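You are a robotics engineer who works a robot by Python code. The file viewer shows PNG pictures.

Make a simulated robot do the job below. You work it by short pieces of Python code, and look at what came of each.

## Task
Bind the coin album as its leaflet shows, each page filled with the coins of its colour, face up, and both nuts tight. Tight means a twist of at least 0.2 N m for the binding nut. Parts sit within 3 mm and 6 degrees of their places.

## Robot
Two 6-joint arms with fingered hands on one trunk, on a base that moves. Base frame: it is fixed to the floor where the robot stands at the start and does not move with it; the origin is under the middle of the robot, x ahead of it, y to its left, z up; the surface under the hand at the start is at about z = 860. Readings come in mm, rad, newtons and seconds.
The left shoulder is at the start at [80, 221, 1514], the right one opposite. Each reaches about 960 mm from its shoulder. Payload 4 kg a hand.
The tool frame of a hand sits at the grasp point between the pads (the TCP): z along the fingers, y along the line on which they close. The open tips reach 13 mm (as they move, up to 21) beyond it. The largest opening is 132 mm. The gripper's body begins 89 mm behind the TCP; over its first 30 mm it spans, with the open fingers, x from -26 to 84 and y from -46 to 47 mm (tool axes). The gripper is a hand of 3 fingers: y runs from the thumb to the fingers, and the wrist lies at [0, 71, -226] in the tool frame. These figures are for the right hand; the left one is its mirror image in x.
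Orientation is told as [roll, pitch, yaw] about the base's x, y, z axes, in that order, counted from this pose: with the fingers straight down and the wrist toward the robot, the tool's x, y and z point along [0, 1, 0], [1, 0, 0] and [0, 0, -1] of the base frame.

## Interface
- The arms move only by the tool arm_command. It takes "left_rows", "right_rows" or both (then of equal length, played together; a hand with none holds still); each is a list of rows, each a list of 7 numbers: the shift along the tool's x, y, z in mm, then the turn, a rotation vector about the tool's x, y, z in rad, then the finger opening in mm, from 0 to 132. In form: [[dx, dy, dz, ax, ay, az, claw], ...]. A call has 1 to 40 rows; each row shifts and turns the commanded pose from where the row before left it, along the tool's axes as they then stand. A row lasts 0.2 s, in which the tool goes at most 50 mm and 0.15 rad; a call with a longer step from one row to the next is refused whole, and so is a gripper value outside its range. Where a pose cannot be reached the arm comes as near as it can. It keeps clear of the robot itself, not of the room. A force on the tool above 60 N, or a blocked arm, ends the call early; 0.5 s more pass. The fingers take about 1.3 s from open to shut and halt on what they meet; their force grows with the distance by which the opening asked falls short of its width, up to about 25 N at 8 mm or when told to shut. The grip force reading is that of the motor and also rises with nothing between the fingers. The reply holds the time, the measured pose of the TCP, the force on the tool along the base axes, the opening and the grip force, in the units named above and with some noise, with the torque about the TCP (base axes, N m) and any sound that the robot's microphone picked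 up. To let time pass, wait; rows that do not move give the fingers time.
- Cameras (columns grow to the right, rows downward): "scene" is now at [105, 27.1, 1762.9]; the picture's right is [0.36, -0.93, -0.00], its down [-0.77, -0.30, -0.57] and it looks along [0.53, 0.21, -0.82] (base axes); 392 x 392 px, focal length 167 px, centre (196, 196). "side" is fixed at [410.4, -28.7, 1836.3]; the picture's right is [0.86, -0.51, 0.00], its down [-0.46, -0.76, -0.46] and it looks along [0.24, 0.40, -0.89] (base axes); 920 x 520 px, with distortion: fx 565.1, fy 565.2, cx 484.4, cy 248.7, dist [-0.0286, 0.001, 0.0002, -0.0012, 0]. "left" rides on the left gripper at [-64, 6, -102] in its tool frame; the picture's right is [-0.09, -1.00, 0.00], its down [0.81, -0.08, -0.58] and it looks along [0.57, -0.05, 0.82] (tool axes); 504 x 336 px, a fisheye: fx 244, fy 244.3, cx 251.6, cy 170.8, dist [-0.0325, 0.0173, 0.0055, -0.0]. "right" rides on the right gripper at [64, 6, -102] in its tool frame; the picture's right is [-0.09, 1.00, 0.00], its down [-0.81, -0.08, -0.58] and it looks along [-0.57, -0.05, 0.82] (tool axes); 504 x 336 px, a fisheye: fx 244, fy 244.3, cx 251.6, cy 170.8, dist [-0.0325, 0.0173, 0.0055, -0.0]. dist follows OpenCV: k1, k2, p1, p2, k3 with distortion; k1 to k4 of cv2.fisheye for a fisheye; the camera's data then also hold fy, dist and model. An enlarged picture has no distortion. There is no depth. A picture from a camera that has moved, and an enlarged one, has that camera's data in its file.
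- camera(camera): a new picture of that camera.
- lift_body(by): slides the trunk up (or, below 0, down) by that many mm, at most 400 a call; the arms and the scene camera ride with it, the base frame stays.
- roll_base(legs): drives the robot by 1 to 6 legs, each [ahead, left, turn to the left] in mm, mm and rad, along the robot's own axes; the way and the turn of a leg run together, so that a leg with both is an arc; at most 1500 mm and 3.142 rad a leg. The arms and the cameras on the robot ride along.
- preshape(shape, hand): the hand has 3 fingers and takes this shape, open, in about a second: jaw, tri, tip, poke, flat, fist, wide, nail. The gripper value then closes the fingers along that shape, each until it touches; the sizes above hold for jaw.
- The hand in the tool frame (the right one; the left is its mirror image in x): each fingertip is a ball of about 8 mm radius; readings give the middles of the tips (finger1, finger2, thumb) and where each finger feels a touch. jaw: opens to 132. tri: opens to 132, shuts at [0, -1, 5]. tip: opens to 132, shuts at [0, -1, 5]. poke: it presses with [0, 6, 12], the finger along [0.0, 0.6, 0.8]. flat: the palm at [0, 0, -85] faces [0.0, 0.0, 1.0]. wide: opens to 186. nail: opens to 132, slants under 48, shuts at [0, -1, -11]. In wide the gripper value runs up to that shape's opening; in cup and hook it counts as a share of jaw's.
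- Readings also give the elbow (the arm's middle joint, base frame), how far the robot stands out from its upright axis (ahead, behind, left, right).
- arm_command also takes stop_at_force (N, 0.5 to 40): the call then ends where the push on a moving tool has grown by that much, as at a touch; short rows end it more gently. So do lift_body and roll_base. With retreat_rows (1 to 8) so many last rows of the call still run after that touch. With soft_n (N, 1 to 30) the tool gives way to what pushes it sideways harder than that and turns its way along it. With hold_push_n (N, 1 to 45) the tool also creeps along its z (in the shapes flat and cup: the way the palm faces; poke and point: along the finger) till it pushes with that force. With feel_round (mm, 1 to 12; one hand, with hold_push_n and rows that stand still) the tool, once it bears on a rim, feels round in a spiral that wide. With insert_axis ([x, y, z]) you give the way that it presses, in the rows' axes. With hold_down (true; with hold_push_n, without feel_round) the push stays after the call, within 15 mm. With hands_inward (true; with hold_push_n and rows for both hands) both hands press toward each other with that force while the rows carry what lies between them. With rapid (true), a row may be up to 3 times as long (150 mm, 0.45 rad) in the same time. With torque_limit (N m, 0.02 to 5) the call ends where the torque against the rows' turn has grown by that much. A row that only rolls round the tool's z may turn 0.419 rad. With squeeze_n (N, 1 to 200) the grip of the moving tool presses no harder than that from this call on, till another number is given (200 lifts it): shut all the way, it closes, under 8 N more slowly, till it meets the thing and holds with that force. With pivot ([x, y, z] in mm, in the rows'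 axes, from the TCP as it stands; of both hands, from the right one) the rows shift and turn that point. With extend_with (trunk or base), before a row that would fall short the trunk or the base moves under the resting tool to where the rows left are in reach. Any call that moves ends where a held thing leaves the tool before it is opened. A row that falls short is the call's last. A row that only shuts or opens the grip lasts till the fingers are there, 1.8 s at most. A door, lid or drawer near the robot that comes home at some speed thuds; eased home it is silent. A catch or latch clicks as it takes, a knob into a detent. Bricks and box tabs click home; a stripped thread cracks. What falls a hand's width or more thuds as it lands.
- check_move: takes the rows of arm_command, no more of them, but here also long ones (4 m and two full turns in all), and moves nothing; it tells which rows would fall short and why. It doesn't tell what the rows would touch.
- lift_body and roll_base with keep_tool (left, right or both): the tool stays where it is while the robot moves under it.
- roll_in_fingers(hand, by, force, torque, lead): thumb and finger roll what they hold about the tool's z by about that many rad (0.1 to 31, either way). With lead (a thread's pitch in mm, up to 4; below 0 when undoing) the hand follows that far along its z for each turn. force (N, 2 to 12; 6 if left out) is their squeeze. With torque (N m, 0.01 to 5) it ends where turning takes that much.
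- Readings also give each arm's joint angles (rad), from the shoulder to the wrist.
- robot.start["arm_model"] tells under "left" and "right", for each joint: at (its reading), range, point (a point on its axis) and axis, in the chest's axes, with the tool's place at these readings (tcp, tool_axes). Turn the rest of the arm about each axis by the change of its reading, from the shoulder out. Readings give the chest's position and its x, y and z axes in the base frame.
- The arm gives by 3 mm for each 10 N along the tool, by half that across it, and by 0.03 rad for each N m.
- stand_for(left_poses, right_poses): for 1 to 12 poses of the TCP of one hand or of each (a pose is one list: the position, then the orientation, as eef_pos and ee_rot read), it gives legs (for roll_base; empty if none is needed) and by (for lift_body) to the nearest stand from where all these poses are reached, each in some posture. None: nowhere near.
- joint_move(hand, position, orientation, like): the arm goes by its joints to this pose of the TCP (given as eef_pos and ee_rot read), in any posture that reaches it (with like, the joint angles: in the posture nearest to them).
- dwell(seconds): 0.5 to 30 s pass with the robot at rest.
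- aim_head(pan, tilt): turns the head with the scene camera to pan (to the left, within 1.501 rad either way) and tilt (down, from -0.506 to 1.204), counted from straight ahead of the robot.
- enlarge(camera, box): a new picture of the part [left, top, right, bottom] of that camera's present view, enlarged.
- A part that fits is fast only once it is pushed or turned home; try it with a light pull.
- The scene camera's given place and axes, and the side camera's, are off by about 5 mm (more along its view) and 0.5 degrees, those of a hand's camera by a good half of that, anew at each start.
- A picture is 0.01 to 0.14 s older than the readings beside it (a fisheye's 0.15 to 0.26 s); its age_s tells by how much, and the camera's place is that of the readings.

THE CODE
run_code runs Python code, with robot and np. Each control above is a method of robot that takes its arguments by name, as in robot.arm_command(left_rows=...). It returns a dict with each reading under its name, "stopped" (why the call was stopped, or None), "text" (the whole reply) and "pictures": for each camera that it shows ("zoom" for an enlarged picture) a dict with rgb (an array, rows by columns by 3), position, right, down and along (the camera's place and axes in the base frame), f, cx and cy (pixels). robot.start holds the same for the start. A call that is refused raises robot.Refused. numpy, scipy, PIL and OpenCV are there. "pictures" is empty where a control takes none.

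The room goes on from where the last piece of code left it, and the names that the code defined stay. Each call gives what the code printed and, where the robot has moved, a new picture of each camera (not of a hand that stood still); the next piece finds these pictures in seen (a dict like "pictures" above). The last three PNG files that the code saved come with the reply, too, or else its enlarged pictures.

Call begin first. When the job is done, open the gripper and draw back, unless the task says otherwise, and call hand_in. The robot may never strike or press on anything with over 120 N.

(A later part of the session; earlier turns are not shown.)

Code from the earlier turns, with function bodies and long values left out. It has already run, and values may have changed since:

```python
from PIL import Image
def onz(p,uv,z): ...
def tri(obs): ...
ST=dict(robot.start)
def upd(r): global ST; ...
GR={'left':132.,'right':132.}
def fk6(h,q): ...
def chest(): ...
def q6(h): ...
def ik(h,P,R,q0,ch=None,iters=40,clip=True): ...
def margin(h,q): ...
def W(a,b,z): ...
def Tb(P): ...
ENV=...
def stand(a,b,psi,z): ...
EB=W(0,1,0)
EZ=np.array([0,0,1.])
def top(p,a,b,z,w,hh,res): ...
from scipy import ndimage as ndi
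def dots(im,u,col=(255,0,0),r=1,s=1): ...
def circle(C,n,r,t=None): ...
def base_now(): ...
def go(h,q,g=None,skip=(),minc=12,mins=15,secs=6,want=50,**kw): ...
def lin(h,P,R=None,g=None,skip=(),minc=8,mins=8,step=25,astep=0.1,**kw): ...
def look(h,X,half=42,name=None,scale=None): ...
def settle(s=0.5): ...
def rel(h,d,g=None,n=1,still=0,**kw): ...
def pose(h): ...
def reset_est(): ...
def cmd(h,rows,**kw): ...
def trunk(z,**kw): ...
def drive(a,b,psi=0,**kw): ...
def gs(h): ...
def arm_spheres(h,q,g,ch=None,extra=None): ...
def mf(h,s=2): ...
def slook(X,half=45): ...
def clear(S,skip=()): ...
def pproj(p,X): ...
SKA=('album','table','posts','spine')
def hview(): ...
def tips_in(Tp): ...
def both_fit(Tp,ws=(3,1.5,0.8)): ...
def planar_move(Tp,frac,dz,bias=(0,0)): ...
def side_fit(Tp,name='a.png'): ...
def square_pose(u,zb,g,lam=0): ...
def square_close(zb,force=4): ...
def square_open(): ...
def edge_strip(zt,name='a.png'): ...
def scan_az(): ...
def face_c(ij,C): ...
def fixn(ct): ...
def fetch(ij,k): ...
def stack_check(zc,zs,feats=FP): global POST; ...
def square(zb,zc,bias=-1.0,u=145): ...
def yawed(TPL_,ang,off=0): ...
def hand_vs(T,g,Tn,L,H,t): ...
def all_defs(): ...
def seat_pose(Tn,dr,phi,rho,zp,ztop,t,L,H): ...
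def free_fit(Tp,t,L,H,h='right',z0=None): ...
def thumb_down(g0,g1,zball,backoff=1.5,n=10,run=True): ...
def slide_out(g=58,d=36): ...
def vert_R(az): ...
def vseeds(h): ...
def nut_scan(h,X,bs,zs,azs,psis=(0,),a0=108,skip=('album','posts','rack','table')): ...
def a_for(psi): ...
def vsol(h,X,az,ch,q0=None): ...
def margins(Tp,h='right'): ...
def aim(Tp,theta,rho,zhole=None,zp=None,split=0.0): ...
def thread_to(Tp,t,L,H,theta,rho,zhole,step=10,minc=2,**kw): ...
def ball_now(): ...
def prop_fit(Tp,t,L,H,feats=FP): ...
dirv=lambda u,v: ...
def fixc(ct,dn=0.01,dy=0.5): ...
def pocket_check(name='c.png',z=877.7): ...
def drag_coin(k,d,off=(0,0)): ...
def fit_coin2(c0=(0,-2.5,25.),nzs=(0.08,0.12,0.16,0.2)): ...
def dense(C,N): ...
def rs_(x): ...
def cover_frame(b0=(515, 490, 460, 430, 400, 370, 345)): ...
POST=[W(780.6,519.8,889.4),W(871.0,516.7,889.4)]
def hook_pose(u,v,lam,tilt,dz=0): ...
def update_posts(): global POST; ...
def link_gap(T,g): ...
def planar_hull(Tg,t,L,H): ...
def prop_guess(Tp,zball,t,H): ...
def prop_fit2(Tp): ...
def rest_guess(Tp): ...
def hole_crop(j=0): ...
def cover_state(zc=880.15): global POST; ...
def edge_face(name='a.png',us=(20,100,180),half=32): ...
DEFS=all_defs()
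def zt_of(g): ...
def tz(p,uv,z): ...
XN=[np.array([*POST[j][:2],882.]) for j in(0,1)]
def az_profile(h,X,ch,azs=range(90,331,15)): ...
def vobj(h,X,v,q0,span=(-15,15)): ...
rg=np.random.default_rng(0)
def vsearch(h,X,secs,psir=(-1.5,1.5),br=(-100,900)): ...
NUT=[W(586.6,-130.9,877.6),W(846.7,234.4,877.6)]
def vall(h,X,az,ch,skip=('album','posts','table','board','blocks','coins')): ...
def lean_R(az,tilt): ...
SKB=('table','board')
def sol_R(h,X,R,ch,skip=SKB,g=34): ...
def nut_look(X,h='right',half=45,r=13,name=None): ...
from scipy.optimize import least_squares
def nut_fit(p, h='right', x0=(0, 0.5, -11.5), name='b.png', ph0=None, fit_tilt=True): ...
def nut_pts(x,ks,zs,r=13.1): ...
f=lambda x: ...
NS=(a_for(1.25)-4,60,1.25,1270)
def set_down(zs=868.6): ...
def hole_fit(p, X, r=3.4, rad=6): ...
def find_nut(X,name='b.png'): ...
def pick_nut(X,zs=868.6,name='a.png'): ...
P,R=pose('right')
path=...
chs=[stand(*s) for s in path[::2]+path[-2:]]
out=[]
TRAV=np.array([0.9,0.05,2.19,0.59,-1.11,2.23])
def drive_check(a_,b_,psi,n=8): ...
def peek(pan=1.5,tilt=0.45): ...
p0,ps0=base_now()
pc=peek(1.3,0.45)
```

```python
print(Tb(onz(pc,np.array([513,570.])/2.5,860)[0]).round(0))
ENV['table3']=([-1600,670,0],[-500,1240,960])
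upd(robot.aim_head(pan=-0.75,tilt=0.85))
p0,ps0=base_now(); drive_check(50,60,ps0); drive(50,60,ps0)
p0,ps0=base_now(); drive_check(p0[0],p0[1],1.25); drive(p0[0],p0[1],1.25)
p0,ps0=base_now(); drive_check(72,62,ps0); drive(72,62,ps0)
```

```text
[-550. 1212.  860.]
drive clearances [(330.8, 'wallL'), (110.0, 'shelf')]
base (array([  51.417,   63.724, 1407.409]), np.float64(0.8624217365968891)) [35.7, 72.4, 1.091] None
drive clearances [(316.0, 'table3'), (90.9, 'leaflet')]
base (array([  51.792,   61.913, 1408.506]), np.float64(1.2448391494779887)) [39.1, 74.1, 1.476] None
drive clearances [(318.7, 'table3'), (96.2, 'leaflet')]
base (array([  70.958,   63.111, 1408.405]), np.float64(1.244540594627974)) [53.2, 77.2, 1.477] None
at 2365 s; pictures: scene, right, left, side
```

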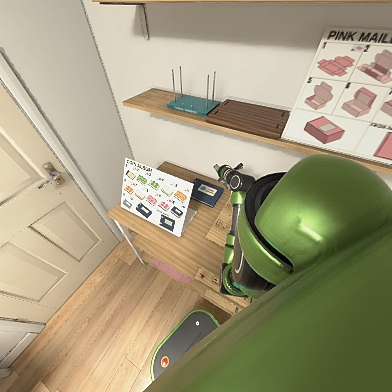

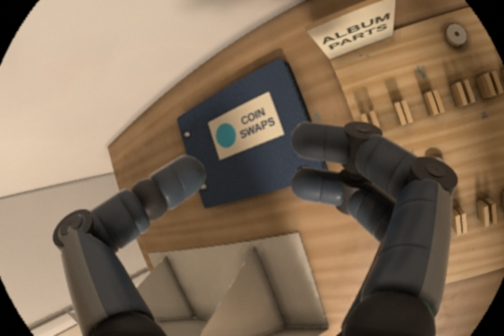

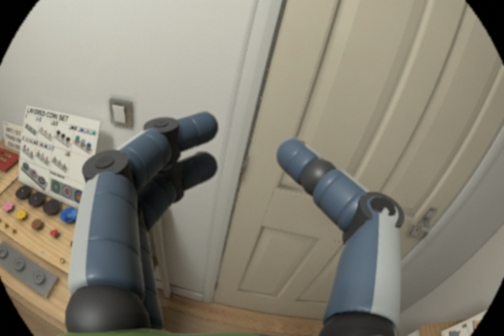

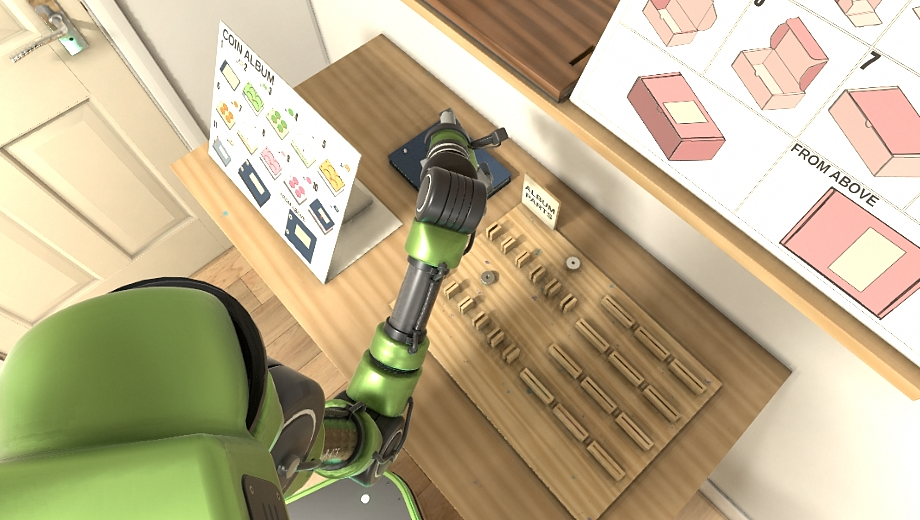

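```python
cp,cR=chest(); qn=(0.6,1.0,0.8,0.6,-1.45,2.1)
def ev(X,az,z_,skip=('table','board','album','posts')):
    ch=(np.array([*cp[:2],z_]),cR); q,e=ik('right',X,vert_R(az),qn,ch)
    if e>2e-3: return '--'
    c=clear(arm_spheres('right',q,30,ch),skip); return '%.2f/%s%d'%(margin('right',q),c[1][:3],c[0])
for z_ in(1240,1270,1300,1340,1408):
    print(z_)
    for nm,X,azs in(('near',XN[0],(255,270,285,300,315)),('nearUp',XN[0]+[0,0,40],(270,285,300)),('far',XN[1],(240,255,270,285,300)),('farUp',XN[1]+[0,0,40],(255,270,285)),('nA',NUT[0],(240,255,270)),('nAup',NUT[0]+[0,0,50],(240,255,270)),('nB',NUT[1],(240,255,270)),('nBup',NUT[1]+[0,0,50],(240,255,270))):
        print('  ',nm,' '.join('%d:%s'%(az,ev(X,az,z_)) for az in azs))
```

```text
1240
   near 255:0.40/lea35 270:0.47/lea42 285:0.37/lea46 300:0.25/lea47 315:0.14/lea43
   nearUp 270:0.40/lea34 285:0.30/lea38 300:0.19/lea40
   far 240:0.28/wal44 255:0.56/wal35 270:0.63/wal32 285:0.51/wal32 300:--
   farUp 255:0.53/wal35 270:0.56/wal32 285:0.48/wal32
   nA 240:0.16/blo16 255:0.05/blo23 270:--
   nAup 240:0.03/blo34 255:-- 270:--
   nB 240:0.20/blo3 255:0.08/blo3 270:--
   nBup 240:0.11/blo20 255:0.00/sig21 270:--
1270
   near 255:0.42/lea32 270:0.53/lea38 285:0.42/lea41 300:0.30/lea42 315:0.19/lea37
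   nearUp 270:0.45/lea31 285:0.35/lea34 300:0.24/lea35
   far 240:0.30/wal44 255:0.60/wal35 270:0.65/wal32 285:0.38/wal32 300:--
   farUp 255:0.55/wal35 270:0.61/wal32 285:0.54/wal32
   nA 240:0.23/blo16 255:0.12/blo23 270:--
   nAup 240:0.10/blo34 255:0.01/blo37 270:--
   nB 240:0.26/blo9 255:0.14/blo15 270:0.01/blo23
   nBup 240:0.16/sig21 255:0.05/sig21 270:--
1300
   near 255:0.45/lea29 270:0.59/lea35 285:0.48/lea37 300:0.36/lea36 315:0.25/lea33
   nearUp 270:0.51/lea28 285:0.40/lea30 300:0.29/lea30
   far 240:0.33/lea43 255:0.64/wal35 270:0.55/wal32 285:-- 300:--
   farUp 255:0.59/wal35 270:0.68/wal32 285:0.44/wal32
   nA 240:0.31/blo16 255:0.19/blo23 270:0.06/blo30
   nAup 240:0.18/blo34 255:0.08/blo37 270:--
   nB 240:0.32/blo9 255:0.20/blo15 270:0.06/blo23
   nBup 240:0.22/sig21 255:0.10/sig21 270:--
1340
   near 255:0.49/lea24 270:0.68/lea31 285:0.56/lea32 300:0.45/lea29 315:0.34/lea24
   nearUp 270:0.59/lea24 285:0.48/lea27 300:0.36/lea24
   far 240:0.37/lea34 255:0.56/wal35 270:0.25/wal32 285:-- 300:--
   farUp 255:0.64/wal35 270:0.55/wal32 285:--
   nA 240:0.42/blo16 255:0.29/blo23 270:0.14/blo30
   nAup 240:0.29/blo34 255:0.17/blo37 270:0.04/blo41
   nB 240:0.41/blo9 255:0.27/blo15 270:0.13/blo23
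   nBup 240:0.30/sig21 255:0.18/sig21 270:0.04/sig28
1408
   near 255:0.58/lea16 270:0.85/lea22 285:0.71/lea23 300:0.51/lea19 315:--
   nearUp 270:0.74/lea17 285:0.63/lea20 300:0.51/lea20
   far 240:-- 255:-- 270:-- 285:-- 300:--
   farUp 255:0.38/wal35 270:-- 285:--
   nA 240:0.59/blo16 255:0.44/blo23 270:0.29/blo30
   nAup 240:0.46/blo34 255:0.33/blo37 270:0.18/blo41
   nB 240:0.56/blo9 255:0.42/blo15 270:0.27/blo23
   nBup 240:0.45/sig21 255:0.31/sig21 270:0.17/sig28
at 2365 s; pictures: none, as the robot has not moved
```

```python
R=vert_R(243); q,e=ik('right',NUT[0]+[0,0,60],R,qn); print(e,q)
print(go('right',q,38,secs=8))
print(clear(arm_spheres('left',q6('left'),30,(np.array([*cp[:2],1295]),cR))))
trunk(1297,keep_tool='right'); print(Tb(pose('right')[0]),q6('right'))
print(lin('right',NUT[0]+[0,0,25],R,38,skip=SKB,step=12)); settle()
NUT[0]=find_nut(NUT[0])
```

```text
5.8776458045653396e-05 [ 1.078  0.04   2.019  0.542 -1.594  2.353]
((40.7, 'blocks1'), 389.3, 0.37)
(286.7, 'table3')
trunk [  56.2   80.6 1297.5] None
[706.545 192.276 934.7  ] [ 1.082  0.194  2.194  0.572 -1.873  2.525]
((21.3, 'blocks1'), 397.3, 0.18)
nut [704.4 192.3 877.6] 105.2
at 2372 s; pictures: scene, right, left, side, b.png
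```

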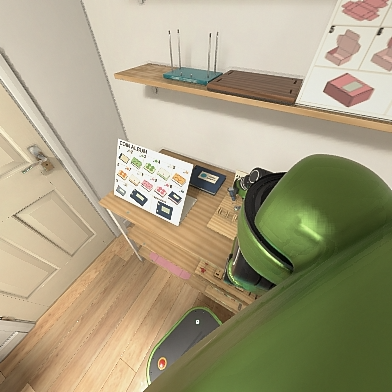

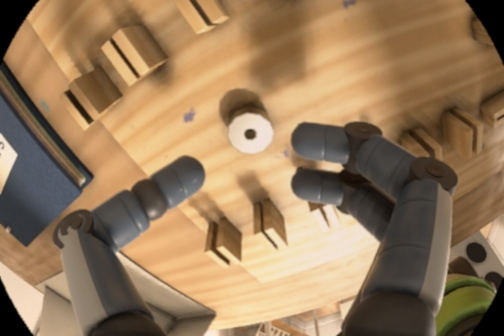

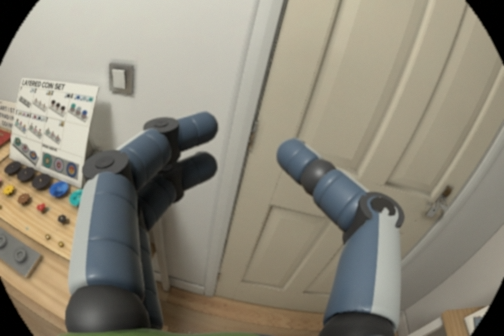

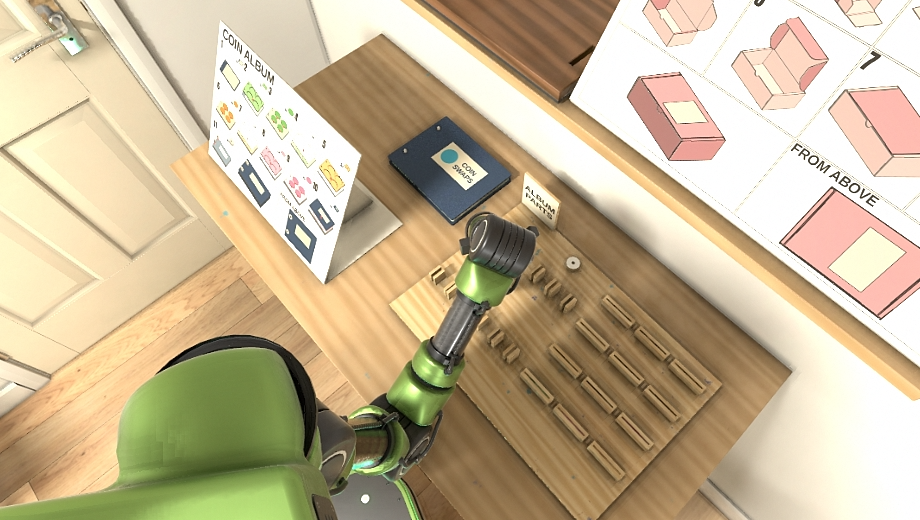

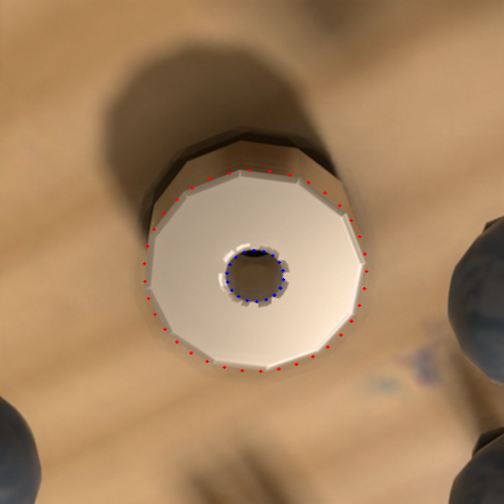

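```python
pick_nut(NUT[0])
P,R=pose('right'); print(lin('right',[*P[:2],922],R,0,skip=SKB,minc=5,step=8))
print(lin('right',W(760,340,925),vert_R(255),0,skip=SKB,step=20))
print(lin('right',np.array([*POST[0][:2],925])-EB*50,vert_R(280),0,skip=SKB,step=20)); settle(); gs('right')
```

```text
STOPPED stopped in row 12 (right hand): the force on the tool changed by as much as was asked; the commanded pose now lies on the row's line, as far along as the tool got
[705.4 193.  867.9] [-0.701  1.004  2.24 ]
w 37.8 g 0.0 tips [[12.6, 26.9, -10.6], [-12.0, 27.6, -10.9], [-0.1, -28.0, -12.3]] touch [None, None, [-1.0, -28.3, -0.7]] F [-1.1, 0.2, 2.6]
w 18.2 g 4.9 tips [[11.5, 16.2, -11.1], [-12.2, 15.3, -10.9], [0.3, -19.0, -13.4]] touch [[6.9, 10.5, -10.8], [-7.1, 10.9, -10.4], [-1.1, -12.2, -11.2]] F [0.8, 0.3, 0.2]
w 18.2 g 4.8 tips [[11.5, 16.2, -11.1], [-12.2, 15.3, -10.9], [-0.1, -18.0, -13.1]] touch [[7.1, 11.7, -11.2], [-7.1, 11.1, -11.0], [0.3, -11.1, -11.9]] F [-0.7, 0.6, -0.4]
((23.5, 'blocks1'), 396.3, 0.17)
((21.2, 'blocks'), 400.6, 0.18)
((26.7, 'album'), 411.5, 0.3)
w 17.8 g 4.8 tips [[11.5, 16.2, -11.1], [-12.2, 15.3, -10.9], [-0.3, -17.5, -12.2]] touch [[7.2, 11.1, -10.9], [-6.8, 11.4, -10.7], [0.6, -10.7, -12.0]] F [-0.5, 0.6, 0.1]
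at 2389 s; pictures: scene, right, side, a.png
```

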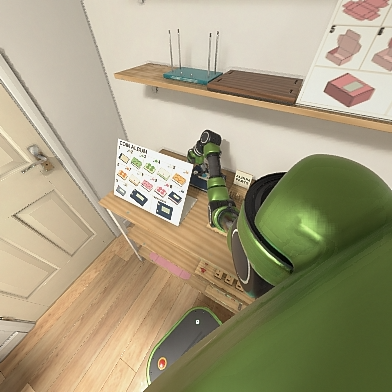

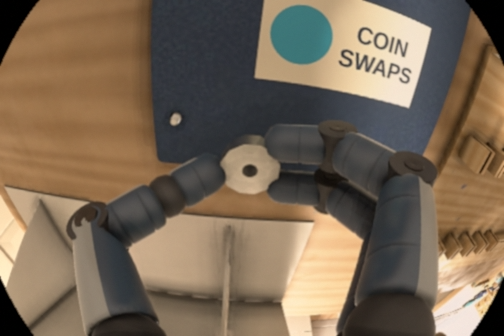

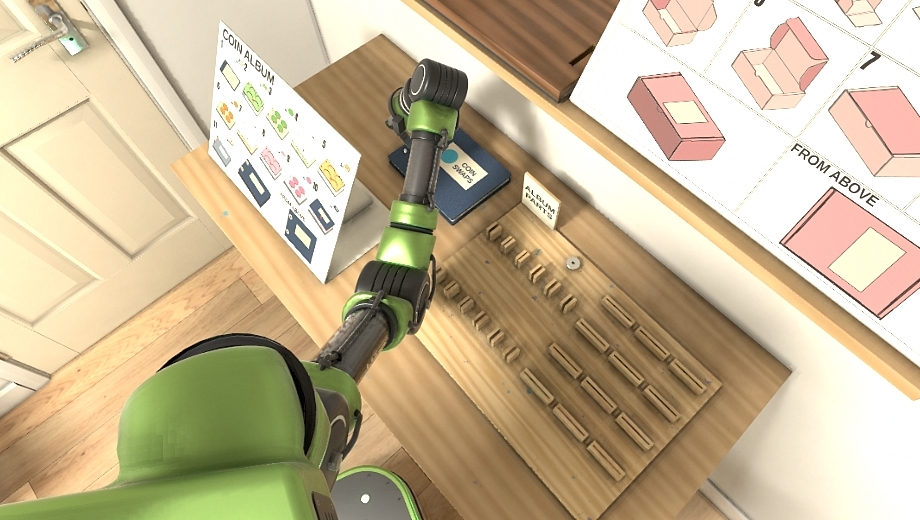

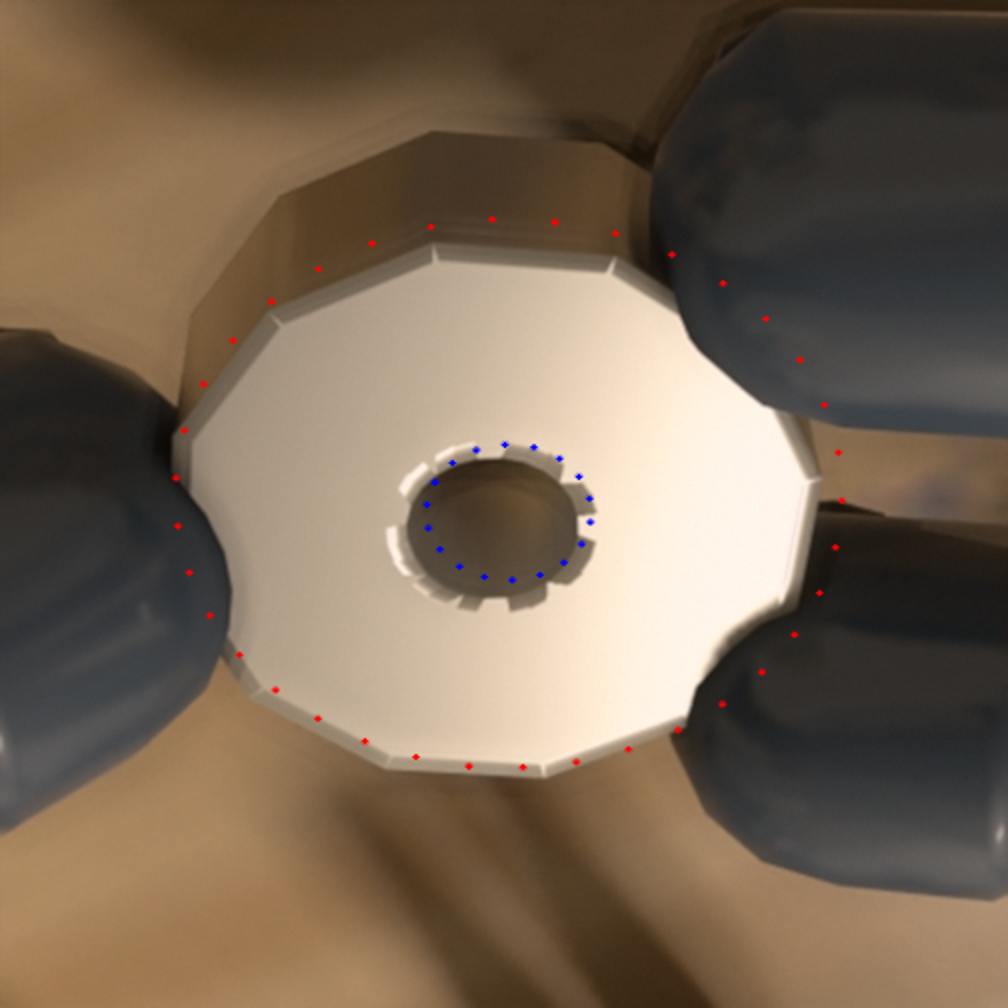

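```python
R=vert_R(285); PV=[]
def post_view(j,half=14):
    settle(); p=look('right',POST[j]-[0,0,2],half); im=p['rgb'].copy()
    dots(im,pproj(p,circle(POST[j],EZ,2.1)[::6]),(0,0,255)); dots(im,pproj(p,circle(POST[j]-[0,0,6.1],EZ,3.0)[::6])); return p,im
ims=[]
for off in([0,0,912],[25,0,898],[-40,0,900]):
    X=np.array([*POST[0][:2],off[2]])-R[:,0]*off[0]+R[:,1]*off[1]
    if off[0]==-40: X=np.array([*POST[0][:2],935.])+R[:,0]*30
    print(lin('right',X,R,0,skip=SKA,step=12)); p,im=post_view(0); PV.append(p); ims.append(im)
Image.fromarray(np.hstack(ims)).save('a.png')
```

```text
((33.1, 'leaflet'), 418.0, 0.35)
((33.8, 'leaflet'), 413.9, 0.4)
((31.2, 'leaflet'), 415.7, 0.41)
at 2395 s; pictures: scene, right, side, a.png
```

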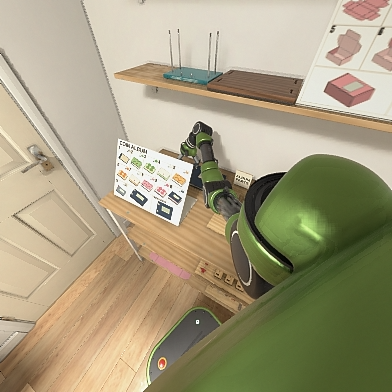

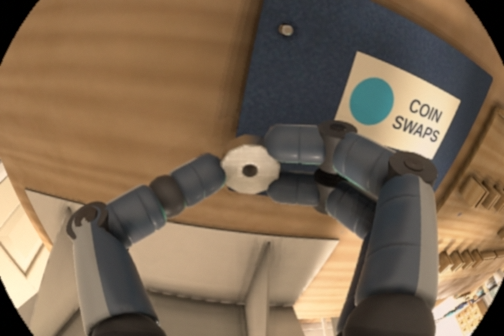

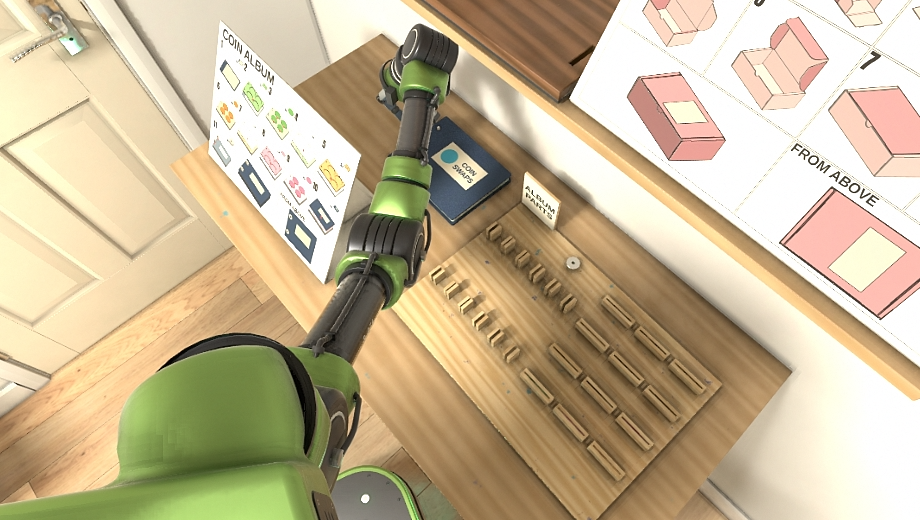

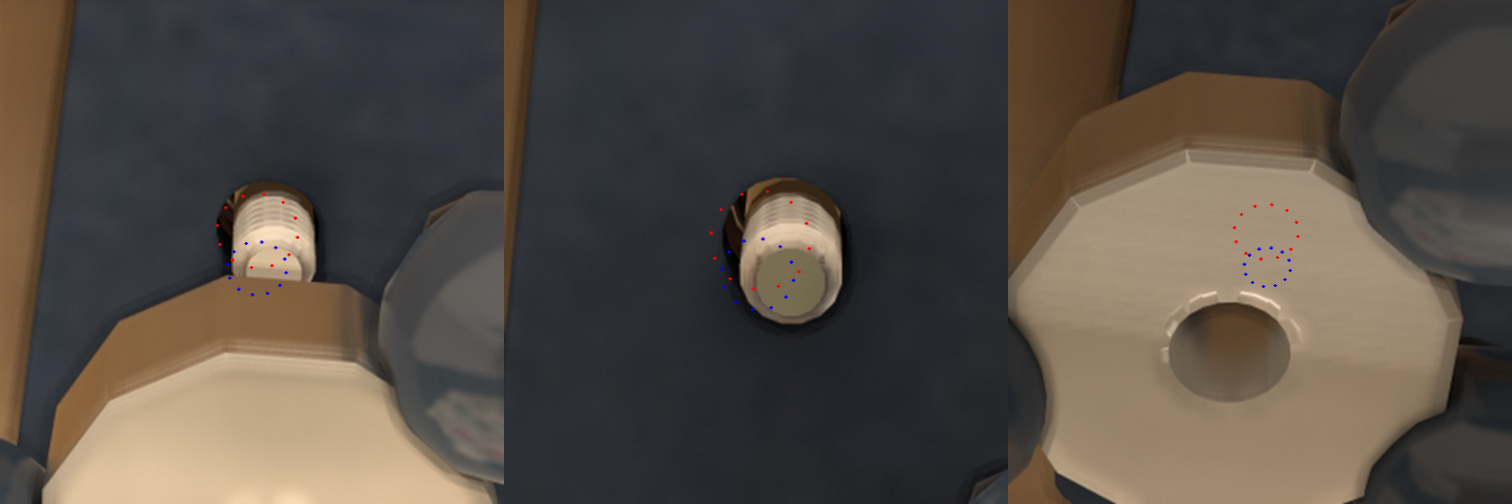

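```python
ims=[]; PV=PV[:2]
for X in(np.array([*POST[0][:2],900.])+R[:,0]*38, np.array([*POST[0][:2],900.])-R[:,0]*55):
    print(lin('right',X,R,0,skip=SKA,step=12)); p,im=post_view(0); PV.append(p); ims.append(im)
Image.fromarray(np.hstack(ims)).save('a.png'); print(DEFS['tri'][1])
print(Tb(onz(PV[0],np.array([274,272.]),889.4)[0]),Tb(onz(PV[1],np.array([286,283.]),889.4)[0]),Tb(POST[0]))
```

```text
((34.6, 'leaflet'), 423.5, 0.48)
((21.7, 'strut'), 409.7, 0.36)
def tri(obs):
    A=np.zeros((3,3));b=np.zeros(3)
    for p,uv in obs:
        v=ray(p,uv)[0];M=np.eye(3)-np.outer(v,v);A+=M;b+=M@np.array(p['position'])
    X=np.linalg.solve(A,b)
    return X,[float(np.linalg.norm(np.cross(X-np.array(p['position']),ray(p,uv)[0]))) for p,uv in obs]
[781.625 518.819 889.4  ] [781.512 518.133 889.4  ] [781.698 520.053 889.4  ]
at 2400 s; pictures: scene, right, side, a.png
```

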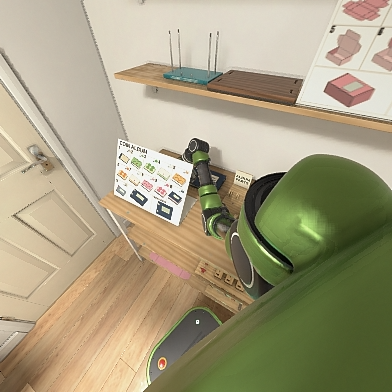

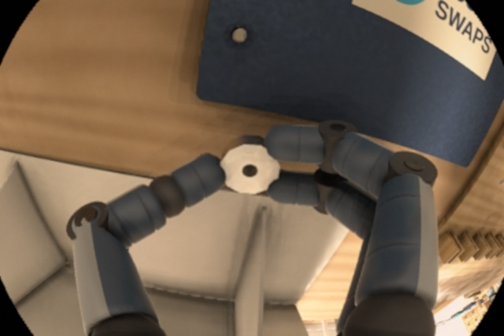

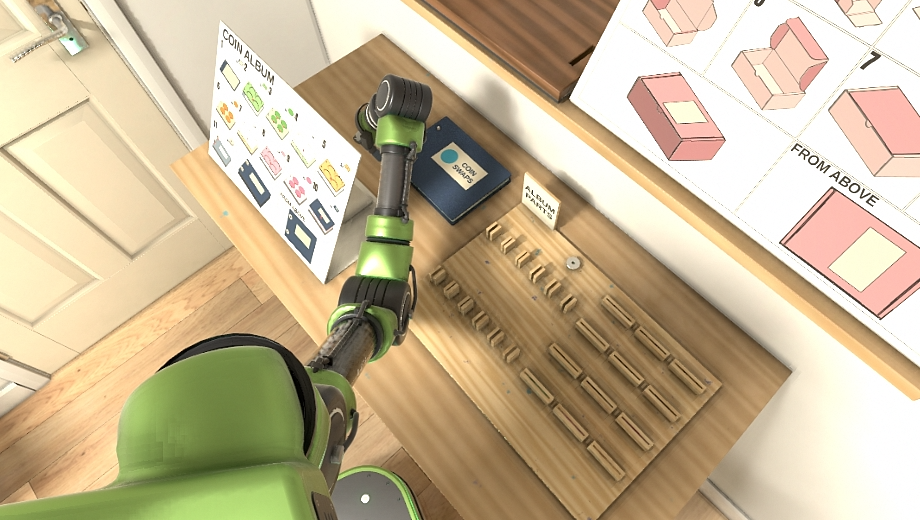

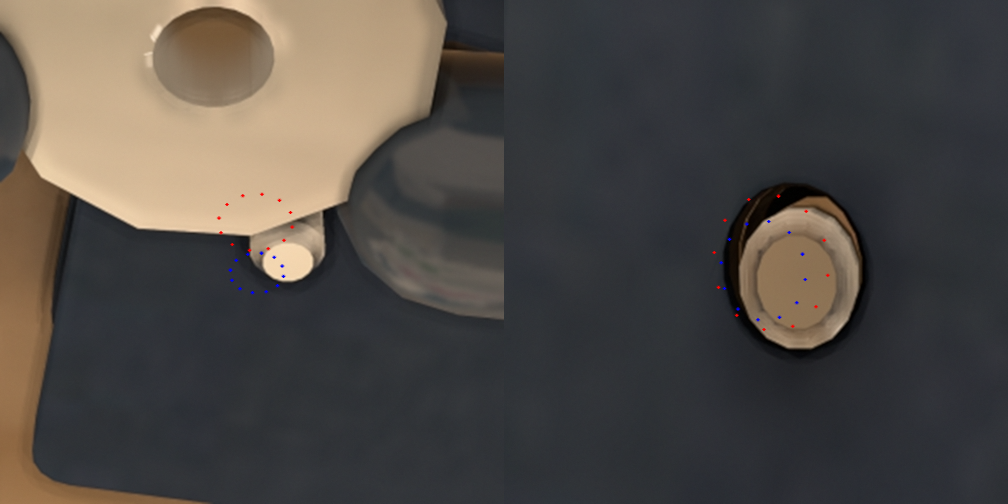

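```python
obs=list(zip(PV,map(np.array,[(274,272.),(286,283.),(288,262.),(293,283.)])))
Xp,res=tri(obs); print(Tb(Xp),res)
print(lin('right',Xp+[0,0,26],R,0,skip=SKA,step=12)); settle()
P,R_=pose('right'); pn=look('right',P+R_@[0,0.5,-11],45); Image.fromarray(pn['rgb']).resize((1008,1008),Image.BICUBIC).save('b.png')
p,im=post_view(0); PV.append(p); Image.fromarray(im).save('a.png')
```

```text
[781.19  518.168 887.708] [0.6377435179632724, 0.26460758272666185, 0.7956979711970182, 0.3023158931061514]
((32.9, 'leaflet'), 411.9, 0.37)
at 2402 s; pictures: scene, right, side, b.png, a.png
```

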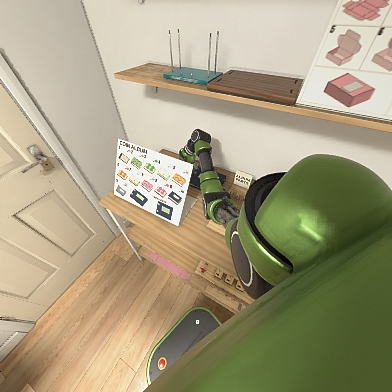

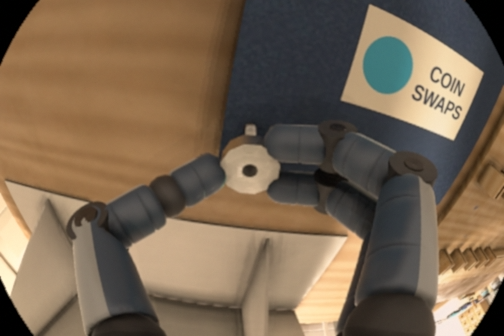

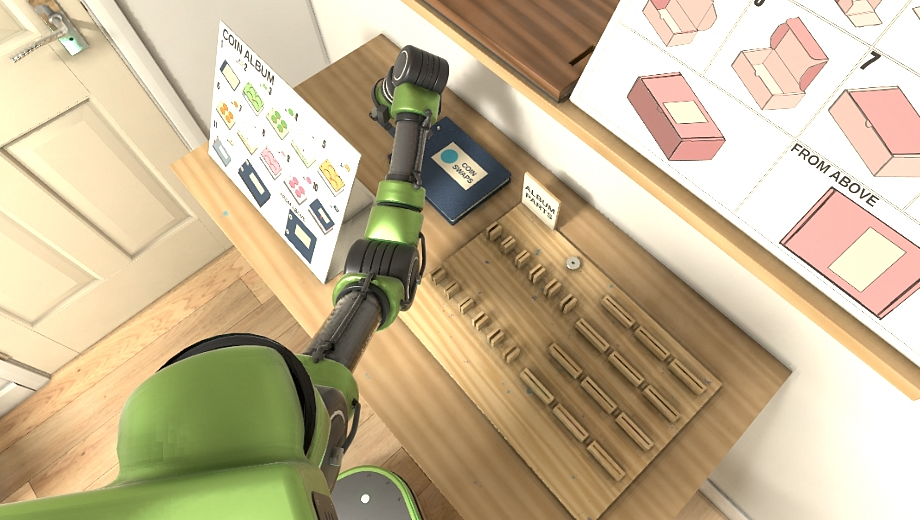

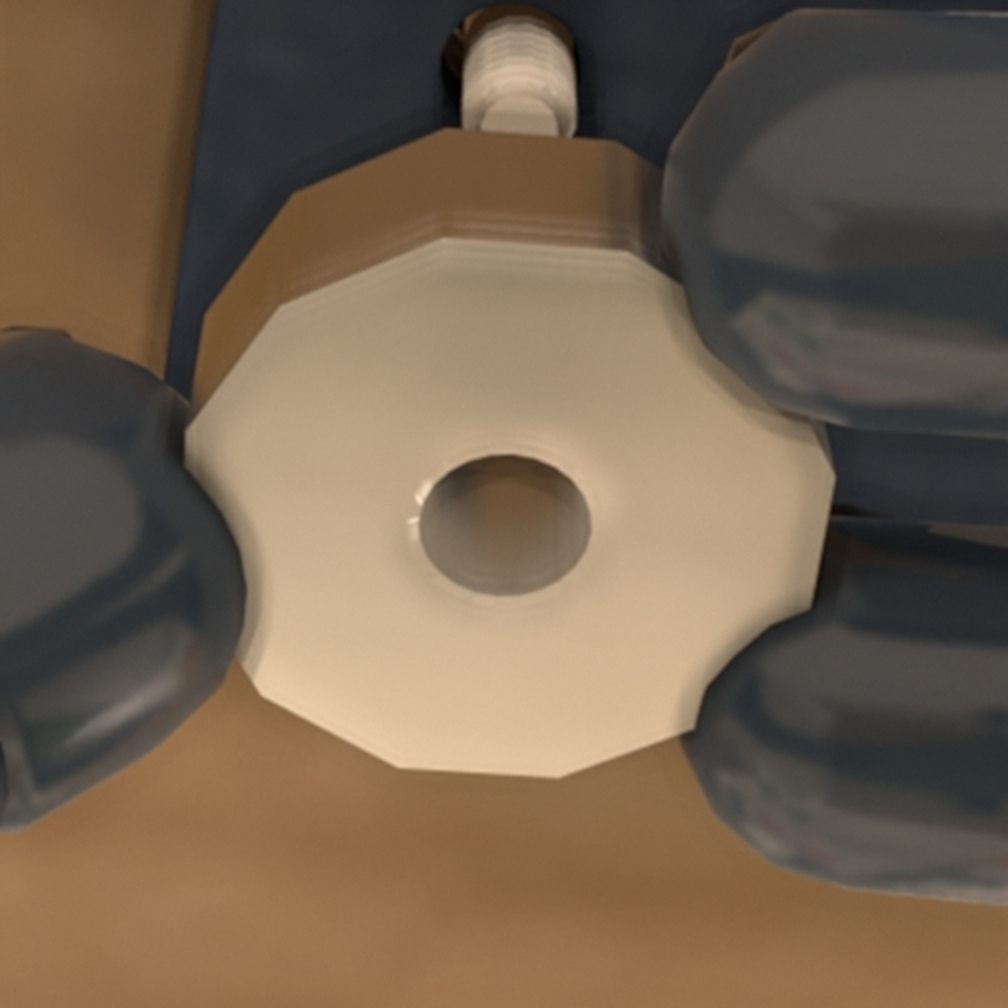

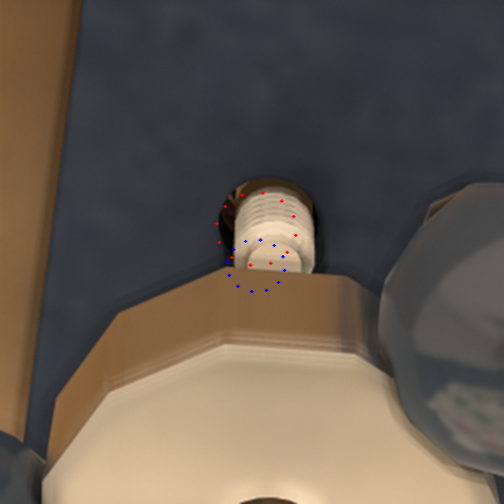

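```python
P,R_=pose('right')
uv=np.array([(444,238),(281,304),(185,433),(260,694),(399,767),(559,777),(835,476),(626,251),(447,127),(294,194),(203,316),(615,141)])/2.-0.25
ks=[0,-1,-2,-4,-5,-6,3,1,0,-1,-2,1]; zs=np.array([0]*8+[1]*4)
for r_ in(13.0,13.3):
    f=lambda x:(pproj(pn,P+nut_pts(x,ks,zs*x[6],r_)@R_.T)-uv).ravel()
    s=least_squares(f,[0,0,-11,0,0,0,9]); print(r_,s.x[:3].round(2),np.degrees(s.x[3:6]).round(1),s.x[6].round(2),np.abs(s.fun).max().round(1))
for zt_ in(887.7,888.5,889.4):
    print(zt_,((onz(pn,np.array([519,131])/2.,zt_)[0]-P)@R_).round(2))
print(((Xp-P)@R_).round(2), Tb(R_[:,2]), P[2])
```

```text
13.0 [  1.51   0.47 -14.03] [ 1.  -0.5 -4. ] 8.91 0.8
13.3 [  0.13   0.32 -12.06] [ 1.  -0.5 -4. ] 9.11 0.8
887.7 [-1.55  0.76 25.87]
888.5 [-1.15  0.8  25.07]
889.4 [-0.7   0.84 24.18]
[-1.27  0.98 25.87] [ 0.004 -0.003 -1.   ] 913.5747089319062
at 2402 s; pictures: none, as the robot has not moved
```

```python
ps=slook(NUT[1],22); Y,s_=hole_fit(ps,NUT[1]); print(Tb(Y),s_)
im=top(ps,*Tb(Y),800,800,0.04).copy()
for k in range(240):
    an=k*np.pi/120
    for r_,c in((13.0,(255,0,0)),):
        if k%2==0: im[int(round(400+r_/0.04*np.sin(an))),int(round(400+r_/0.04*np.cos(an)))]=c
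Image.fromarray(im).save('a.png')
# radial edge profile
g=top(ps,*Tb(Y),800,800,0.04).astype(np.float32)[...,2]; rs=np.arange(11,15,0.02); o=[]
for an in np.radians(np.arange(0,360,2)):
    v=ndi.map_coordinates(g,[399.5+rs/0.04*np.sin(an),399.5+rs/0.04*np.cos(an)],order=1); d=ndi.gaussian_filter1d(v,5,order=1); o.append(rs[d.argmin()])
o=np.array(o); an=np.radians(np.arange(0,360,2))
def mod(x): return x[0]*np.cos(np.pi/12)/np.cos((an-x[1])%(np.pi/6)-np.pi/12)+x[2]*np.cos(an)+x[3]*np.sin(an)
b_=min((least_squares(lambda x:mod(x)-o,[13,ph,0,0],loss='soft_l1',f_scale=0.05) for ph in(0,0.17,0.35)),key=lambda s:s.cost); print(b_.x,np.median(np.abs(b_.fun)))
```

```text
[844.325 103.055 877.6  ] 98.81101989746094
[13.134  0.304  0.    -0.139] 0.03631063152156955
at 2402 s; pictures: a.png
```

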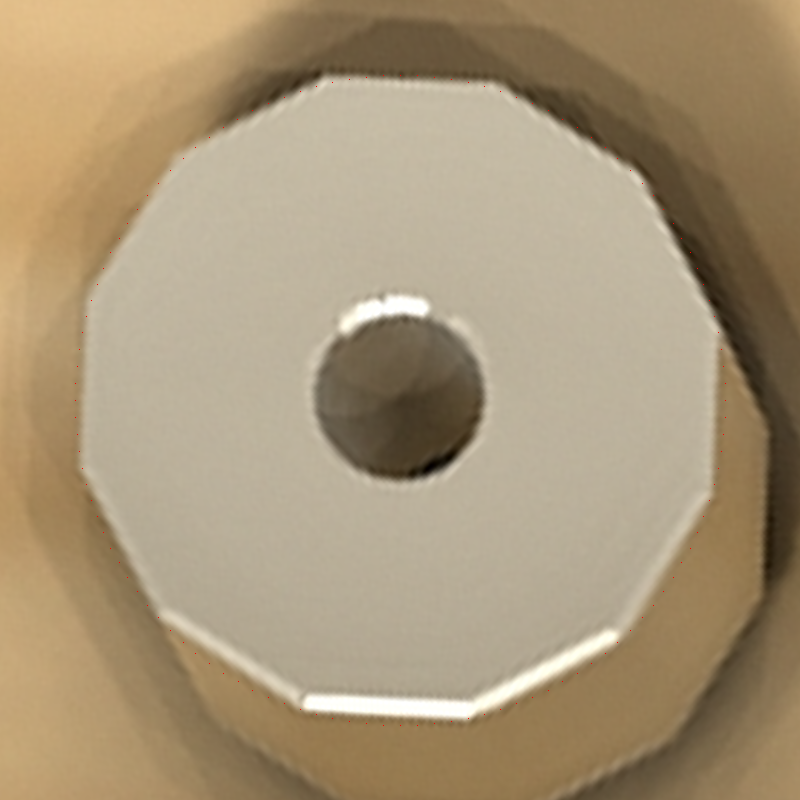

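```python
P,R_=pose('right'); d=R_@np.array([-1.2,0.45,0]); 
rel('right',d+[0,0,889.5-P[2]],n=8,stop_at_force=2); settle(); print(Tb(pose('right')[0]),mf('right',1))
def zmean(n=4):
    return np.mean([np.array(upd(robot.dwell(seconds=0.5))['right_eef_pos']) for i in range(n)],0)
rel('right',[0,0,-8],n=16,stop_at_force=1.5); settle(); print(Tb(zmean()),mf('right',1)); gs('right')
P,R_=pose('right'); pn2=look('right',P+R_@[0,0.5,-11],60); Image.fromarray(pn2['rgb']).resize((1008,1008),Image.BICUBIC).save('b.png')
```

```text
[781.556 518.662 890.118] [ 0.079 -0.059  0.05 ]
STOPPED stopped in row 12 (right hand): the force on the tool changed by as much as was asked; the commanded pose now lies on the row's line, as far along as the tool got
[780.89 518.54 883.7 ] [ 0.002  0.051 -0.31 ]
w 17.8 g 5.8 tips [[11.5, 16.2, -11.1], [-11.7, 14.6, -11.7], [-0.1, -17.0, -11.8]] touch [[7.7, 11.2, -11.2], [-7.4, 9.7, -11.7], [0.0, -10.6, -11.5]] F [0.6, 0.1, 0.1]
at 2412 s; pictures: scene, right, side, b.png
```

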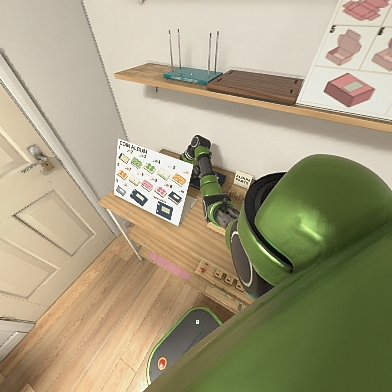

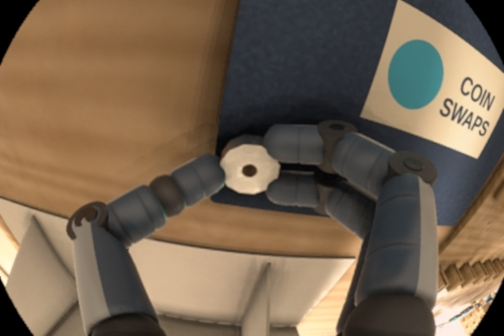

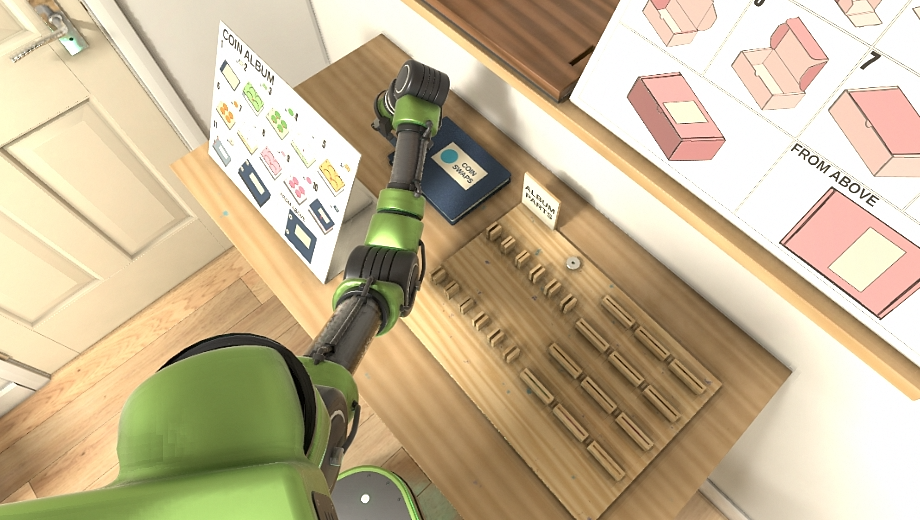

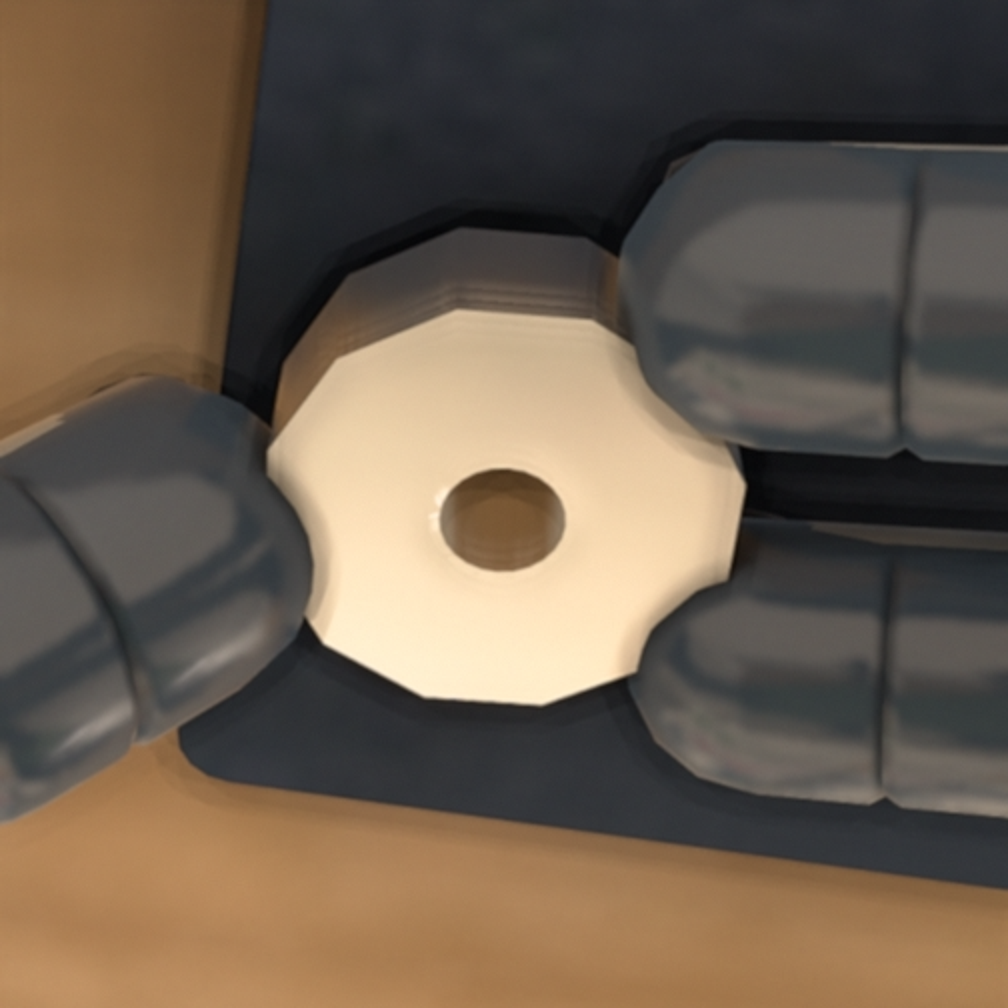

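```python
def tf(s=1.5):
    r=settle(s); R=pose('right')[1]; return (R.T@np.array(r['right_mean force'])).round(2)
def tool_move(d,**kw): return cmd('right',[[*map(float,d),0,0,0,GR['right']]],**kw)
print(tf())
for d in([0,0,0.5],[0,0,0.5],[0,0,-0.7],[1.0,0,0],[-1.0,0,0],[-1.0,0,0],[1.0,0,0],[0,1.0,0],[0,-1.0,0],[0,-1.0,0],[0,1.0,0]):
    tool_move(d); F=tf(); print(d,F,ST['right_eef_pos'])
    if np.abs(F).max()>6: break
gs('right')
```

```text
[0.1  0.04 0.38]
[0, 0, 0.5] [ 0.08 -0.31  0.48] [643.4, 681.7, 883.7]
[0, 0, 0.5] [ 0.13 -0.08  0.25] [643.4, 681.7, 883.7]
[0, 0, -0.7] [-1.62 -0.22  0.62] [643.9, 681.9, 883.8]
[1.0, 0, 0] [-1.86 -0.29  0.92] [643.5, 682.1, 884.7]
[-1.0, 0, 0] [ 1.8  -1.51 -1.47] [643.7, 681.3, 884.3]
[-1.0, 0, 0] [ 2.16  0.28 -0.43] [644.0, 681.5, 884.7]
[1.0, 0, 0] [-1.15 -0.39 -0.01] [644.5, 681.7, 884.9]
[0, 1.0, 0] [-1.12 -0.37  0.6 ] [644.5, 681.7, 884.8]
[0, -1.0, 0] [-1.37 -0.46  0.62] [644.6, 681.8, 884.8]
[0, -1.0, 0] [-1.42  1.02  0.93] [644.7, 683.2, 885.1]
[0, 1.0, 0] [ 0.01 -0.12  0.48] [644.7, 682.9, 885.0]
w 17.5 g 5.1 tips [[11.9, 16.0, -10.9], [-12.0, 14.4, -10.5], [0.9, -17.9, -13.8]] touch [[7.2, 10.8, -11.4], [-7.0, 10.6, -10.7], [-0.1, -11.1, -11.7]] F [-0.3, 0.9, -1.8]
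at 2435 s; pictures: scene, side
```

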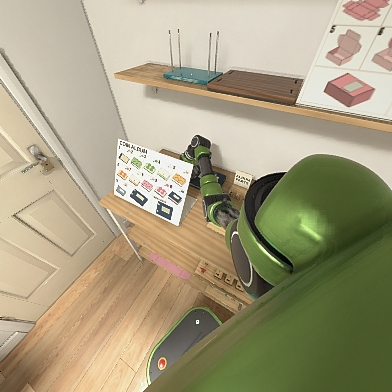

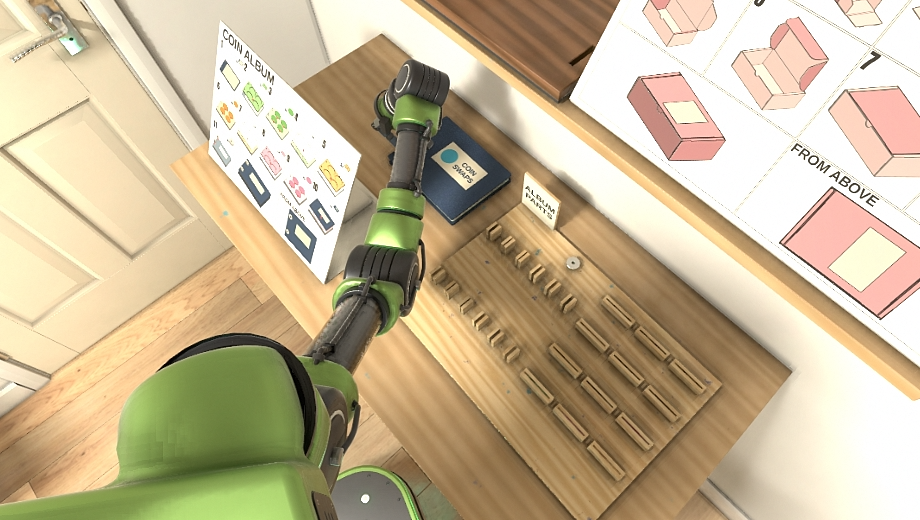

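```python
r=cmd('right',[[0,0,0,0,0,0,0]]*5,hold_push_n=2.5); print(tf(),ST['right_eef_pos']); gs('right')
def nview(half=60):
    P,R_=pose('right'); return look('right',P+R_@[0,0.5,-11],half)
a=nview()
r=upd(robot.roll_in_fingers(hand='right',by=3.0,force=5,torque=0.1,lead=1.0)); print(r['text'].split('t:')[0]); print([l for l in r['text'].split('\n') if not l.startswith('left')][:22]); reset_est(); GR['right']=ST['right_width']
settle(); gs('right'); b=nview(); Image.fromarray(np.hstack([a['rgb'],b['rgb']])).resize((1512,756),Image.BICUBIC).save('a.png')
```

```text
[ 0.08 -0.16 -2.72] [644.8, 682.7, 884.6]
w 16.8 g 5.0 tips [[12.2, 14.7, -11.1], [-12.0, 14.4, -10.5], [0.4, -18.8, -12.3]] touch [[7.1, 10.9, -11.1], [-5.9, 10.1, -10.8], [0.8, -11.6, -11.6]] F [0.8, -0.3, 2.9]

['t: 2465.3', 'right_eef_pos: [643.8, 680.6, 883.6]', 'right_ee_rot: [-0.003, -0.006, -0.94]', 'right_contact_force: [0.3, 0.3, 0.7]', 'right_mean force: [-0.03, 0.34, -0.12]', 'right_wrist_torque: [-0.02, 0.03, 0.0]', 'right_width: 26.2', 'right_gripper_force: 0.1', 'right_shape: nail', 'right_fingertips: [[11.9, 21.5, -10.9], [-11.9, 20.8, -11.2], [0.0, -21.6, -12.6]]', 'right_joint angles: [0.592, 0.782, 0.0, 1.054, 0.67, -1.621, 1.929]', 'right_elbow: [470.9, 359.1, 1059.0]', 'trunk travel left (down, up): [-551.0, 289.0]', 'robot x, y, heading: [53.1, 77.2, 1.477]', 'stands out: [723.0, 290.0, 615.0, 638.0]', 'chest position: [56.9, 81.2, 1298.9]', 'chest axes: [[0.0981, 0.9952, -0.0026], [-0.9952, 0.0981, 0.0], [0.0003, 0.0026, 1.0]]', 'head pan, tilt: [-0.75, 0.852]', 'stops so far: 1', 'fingers rolled: 3.002', 'strokes: 4']
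w 26.2 g 0.0 tips [[11.9, 21.5, -10.9], [-11.9, 20.8, -11.2], [0.0, -21.6, -12.6]] touch None F [-0.4, -0.2, 0.1]
at 2466 s; pictures: scene, right, side, a.png
```

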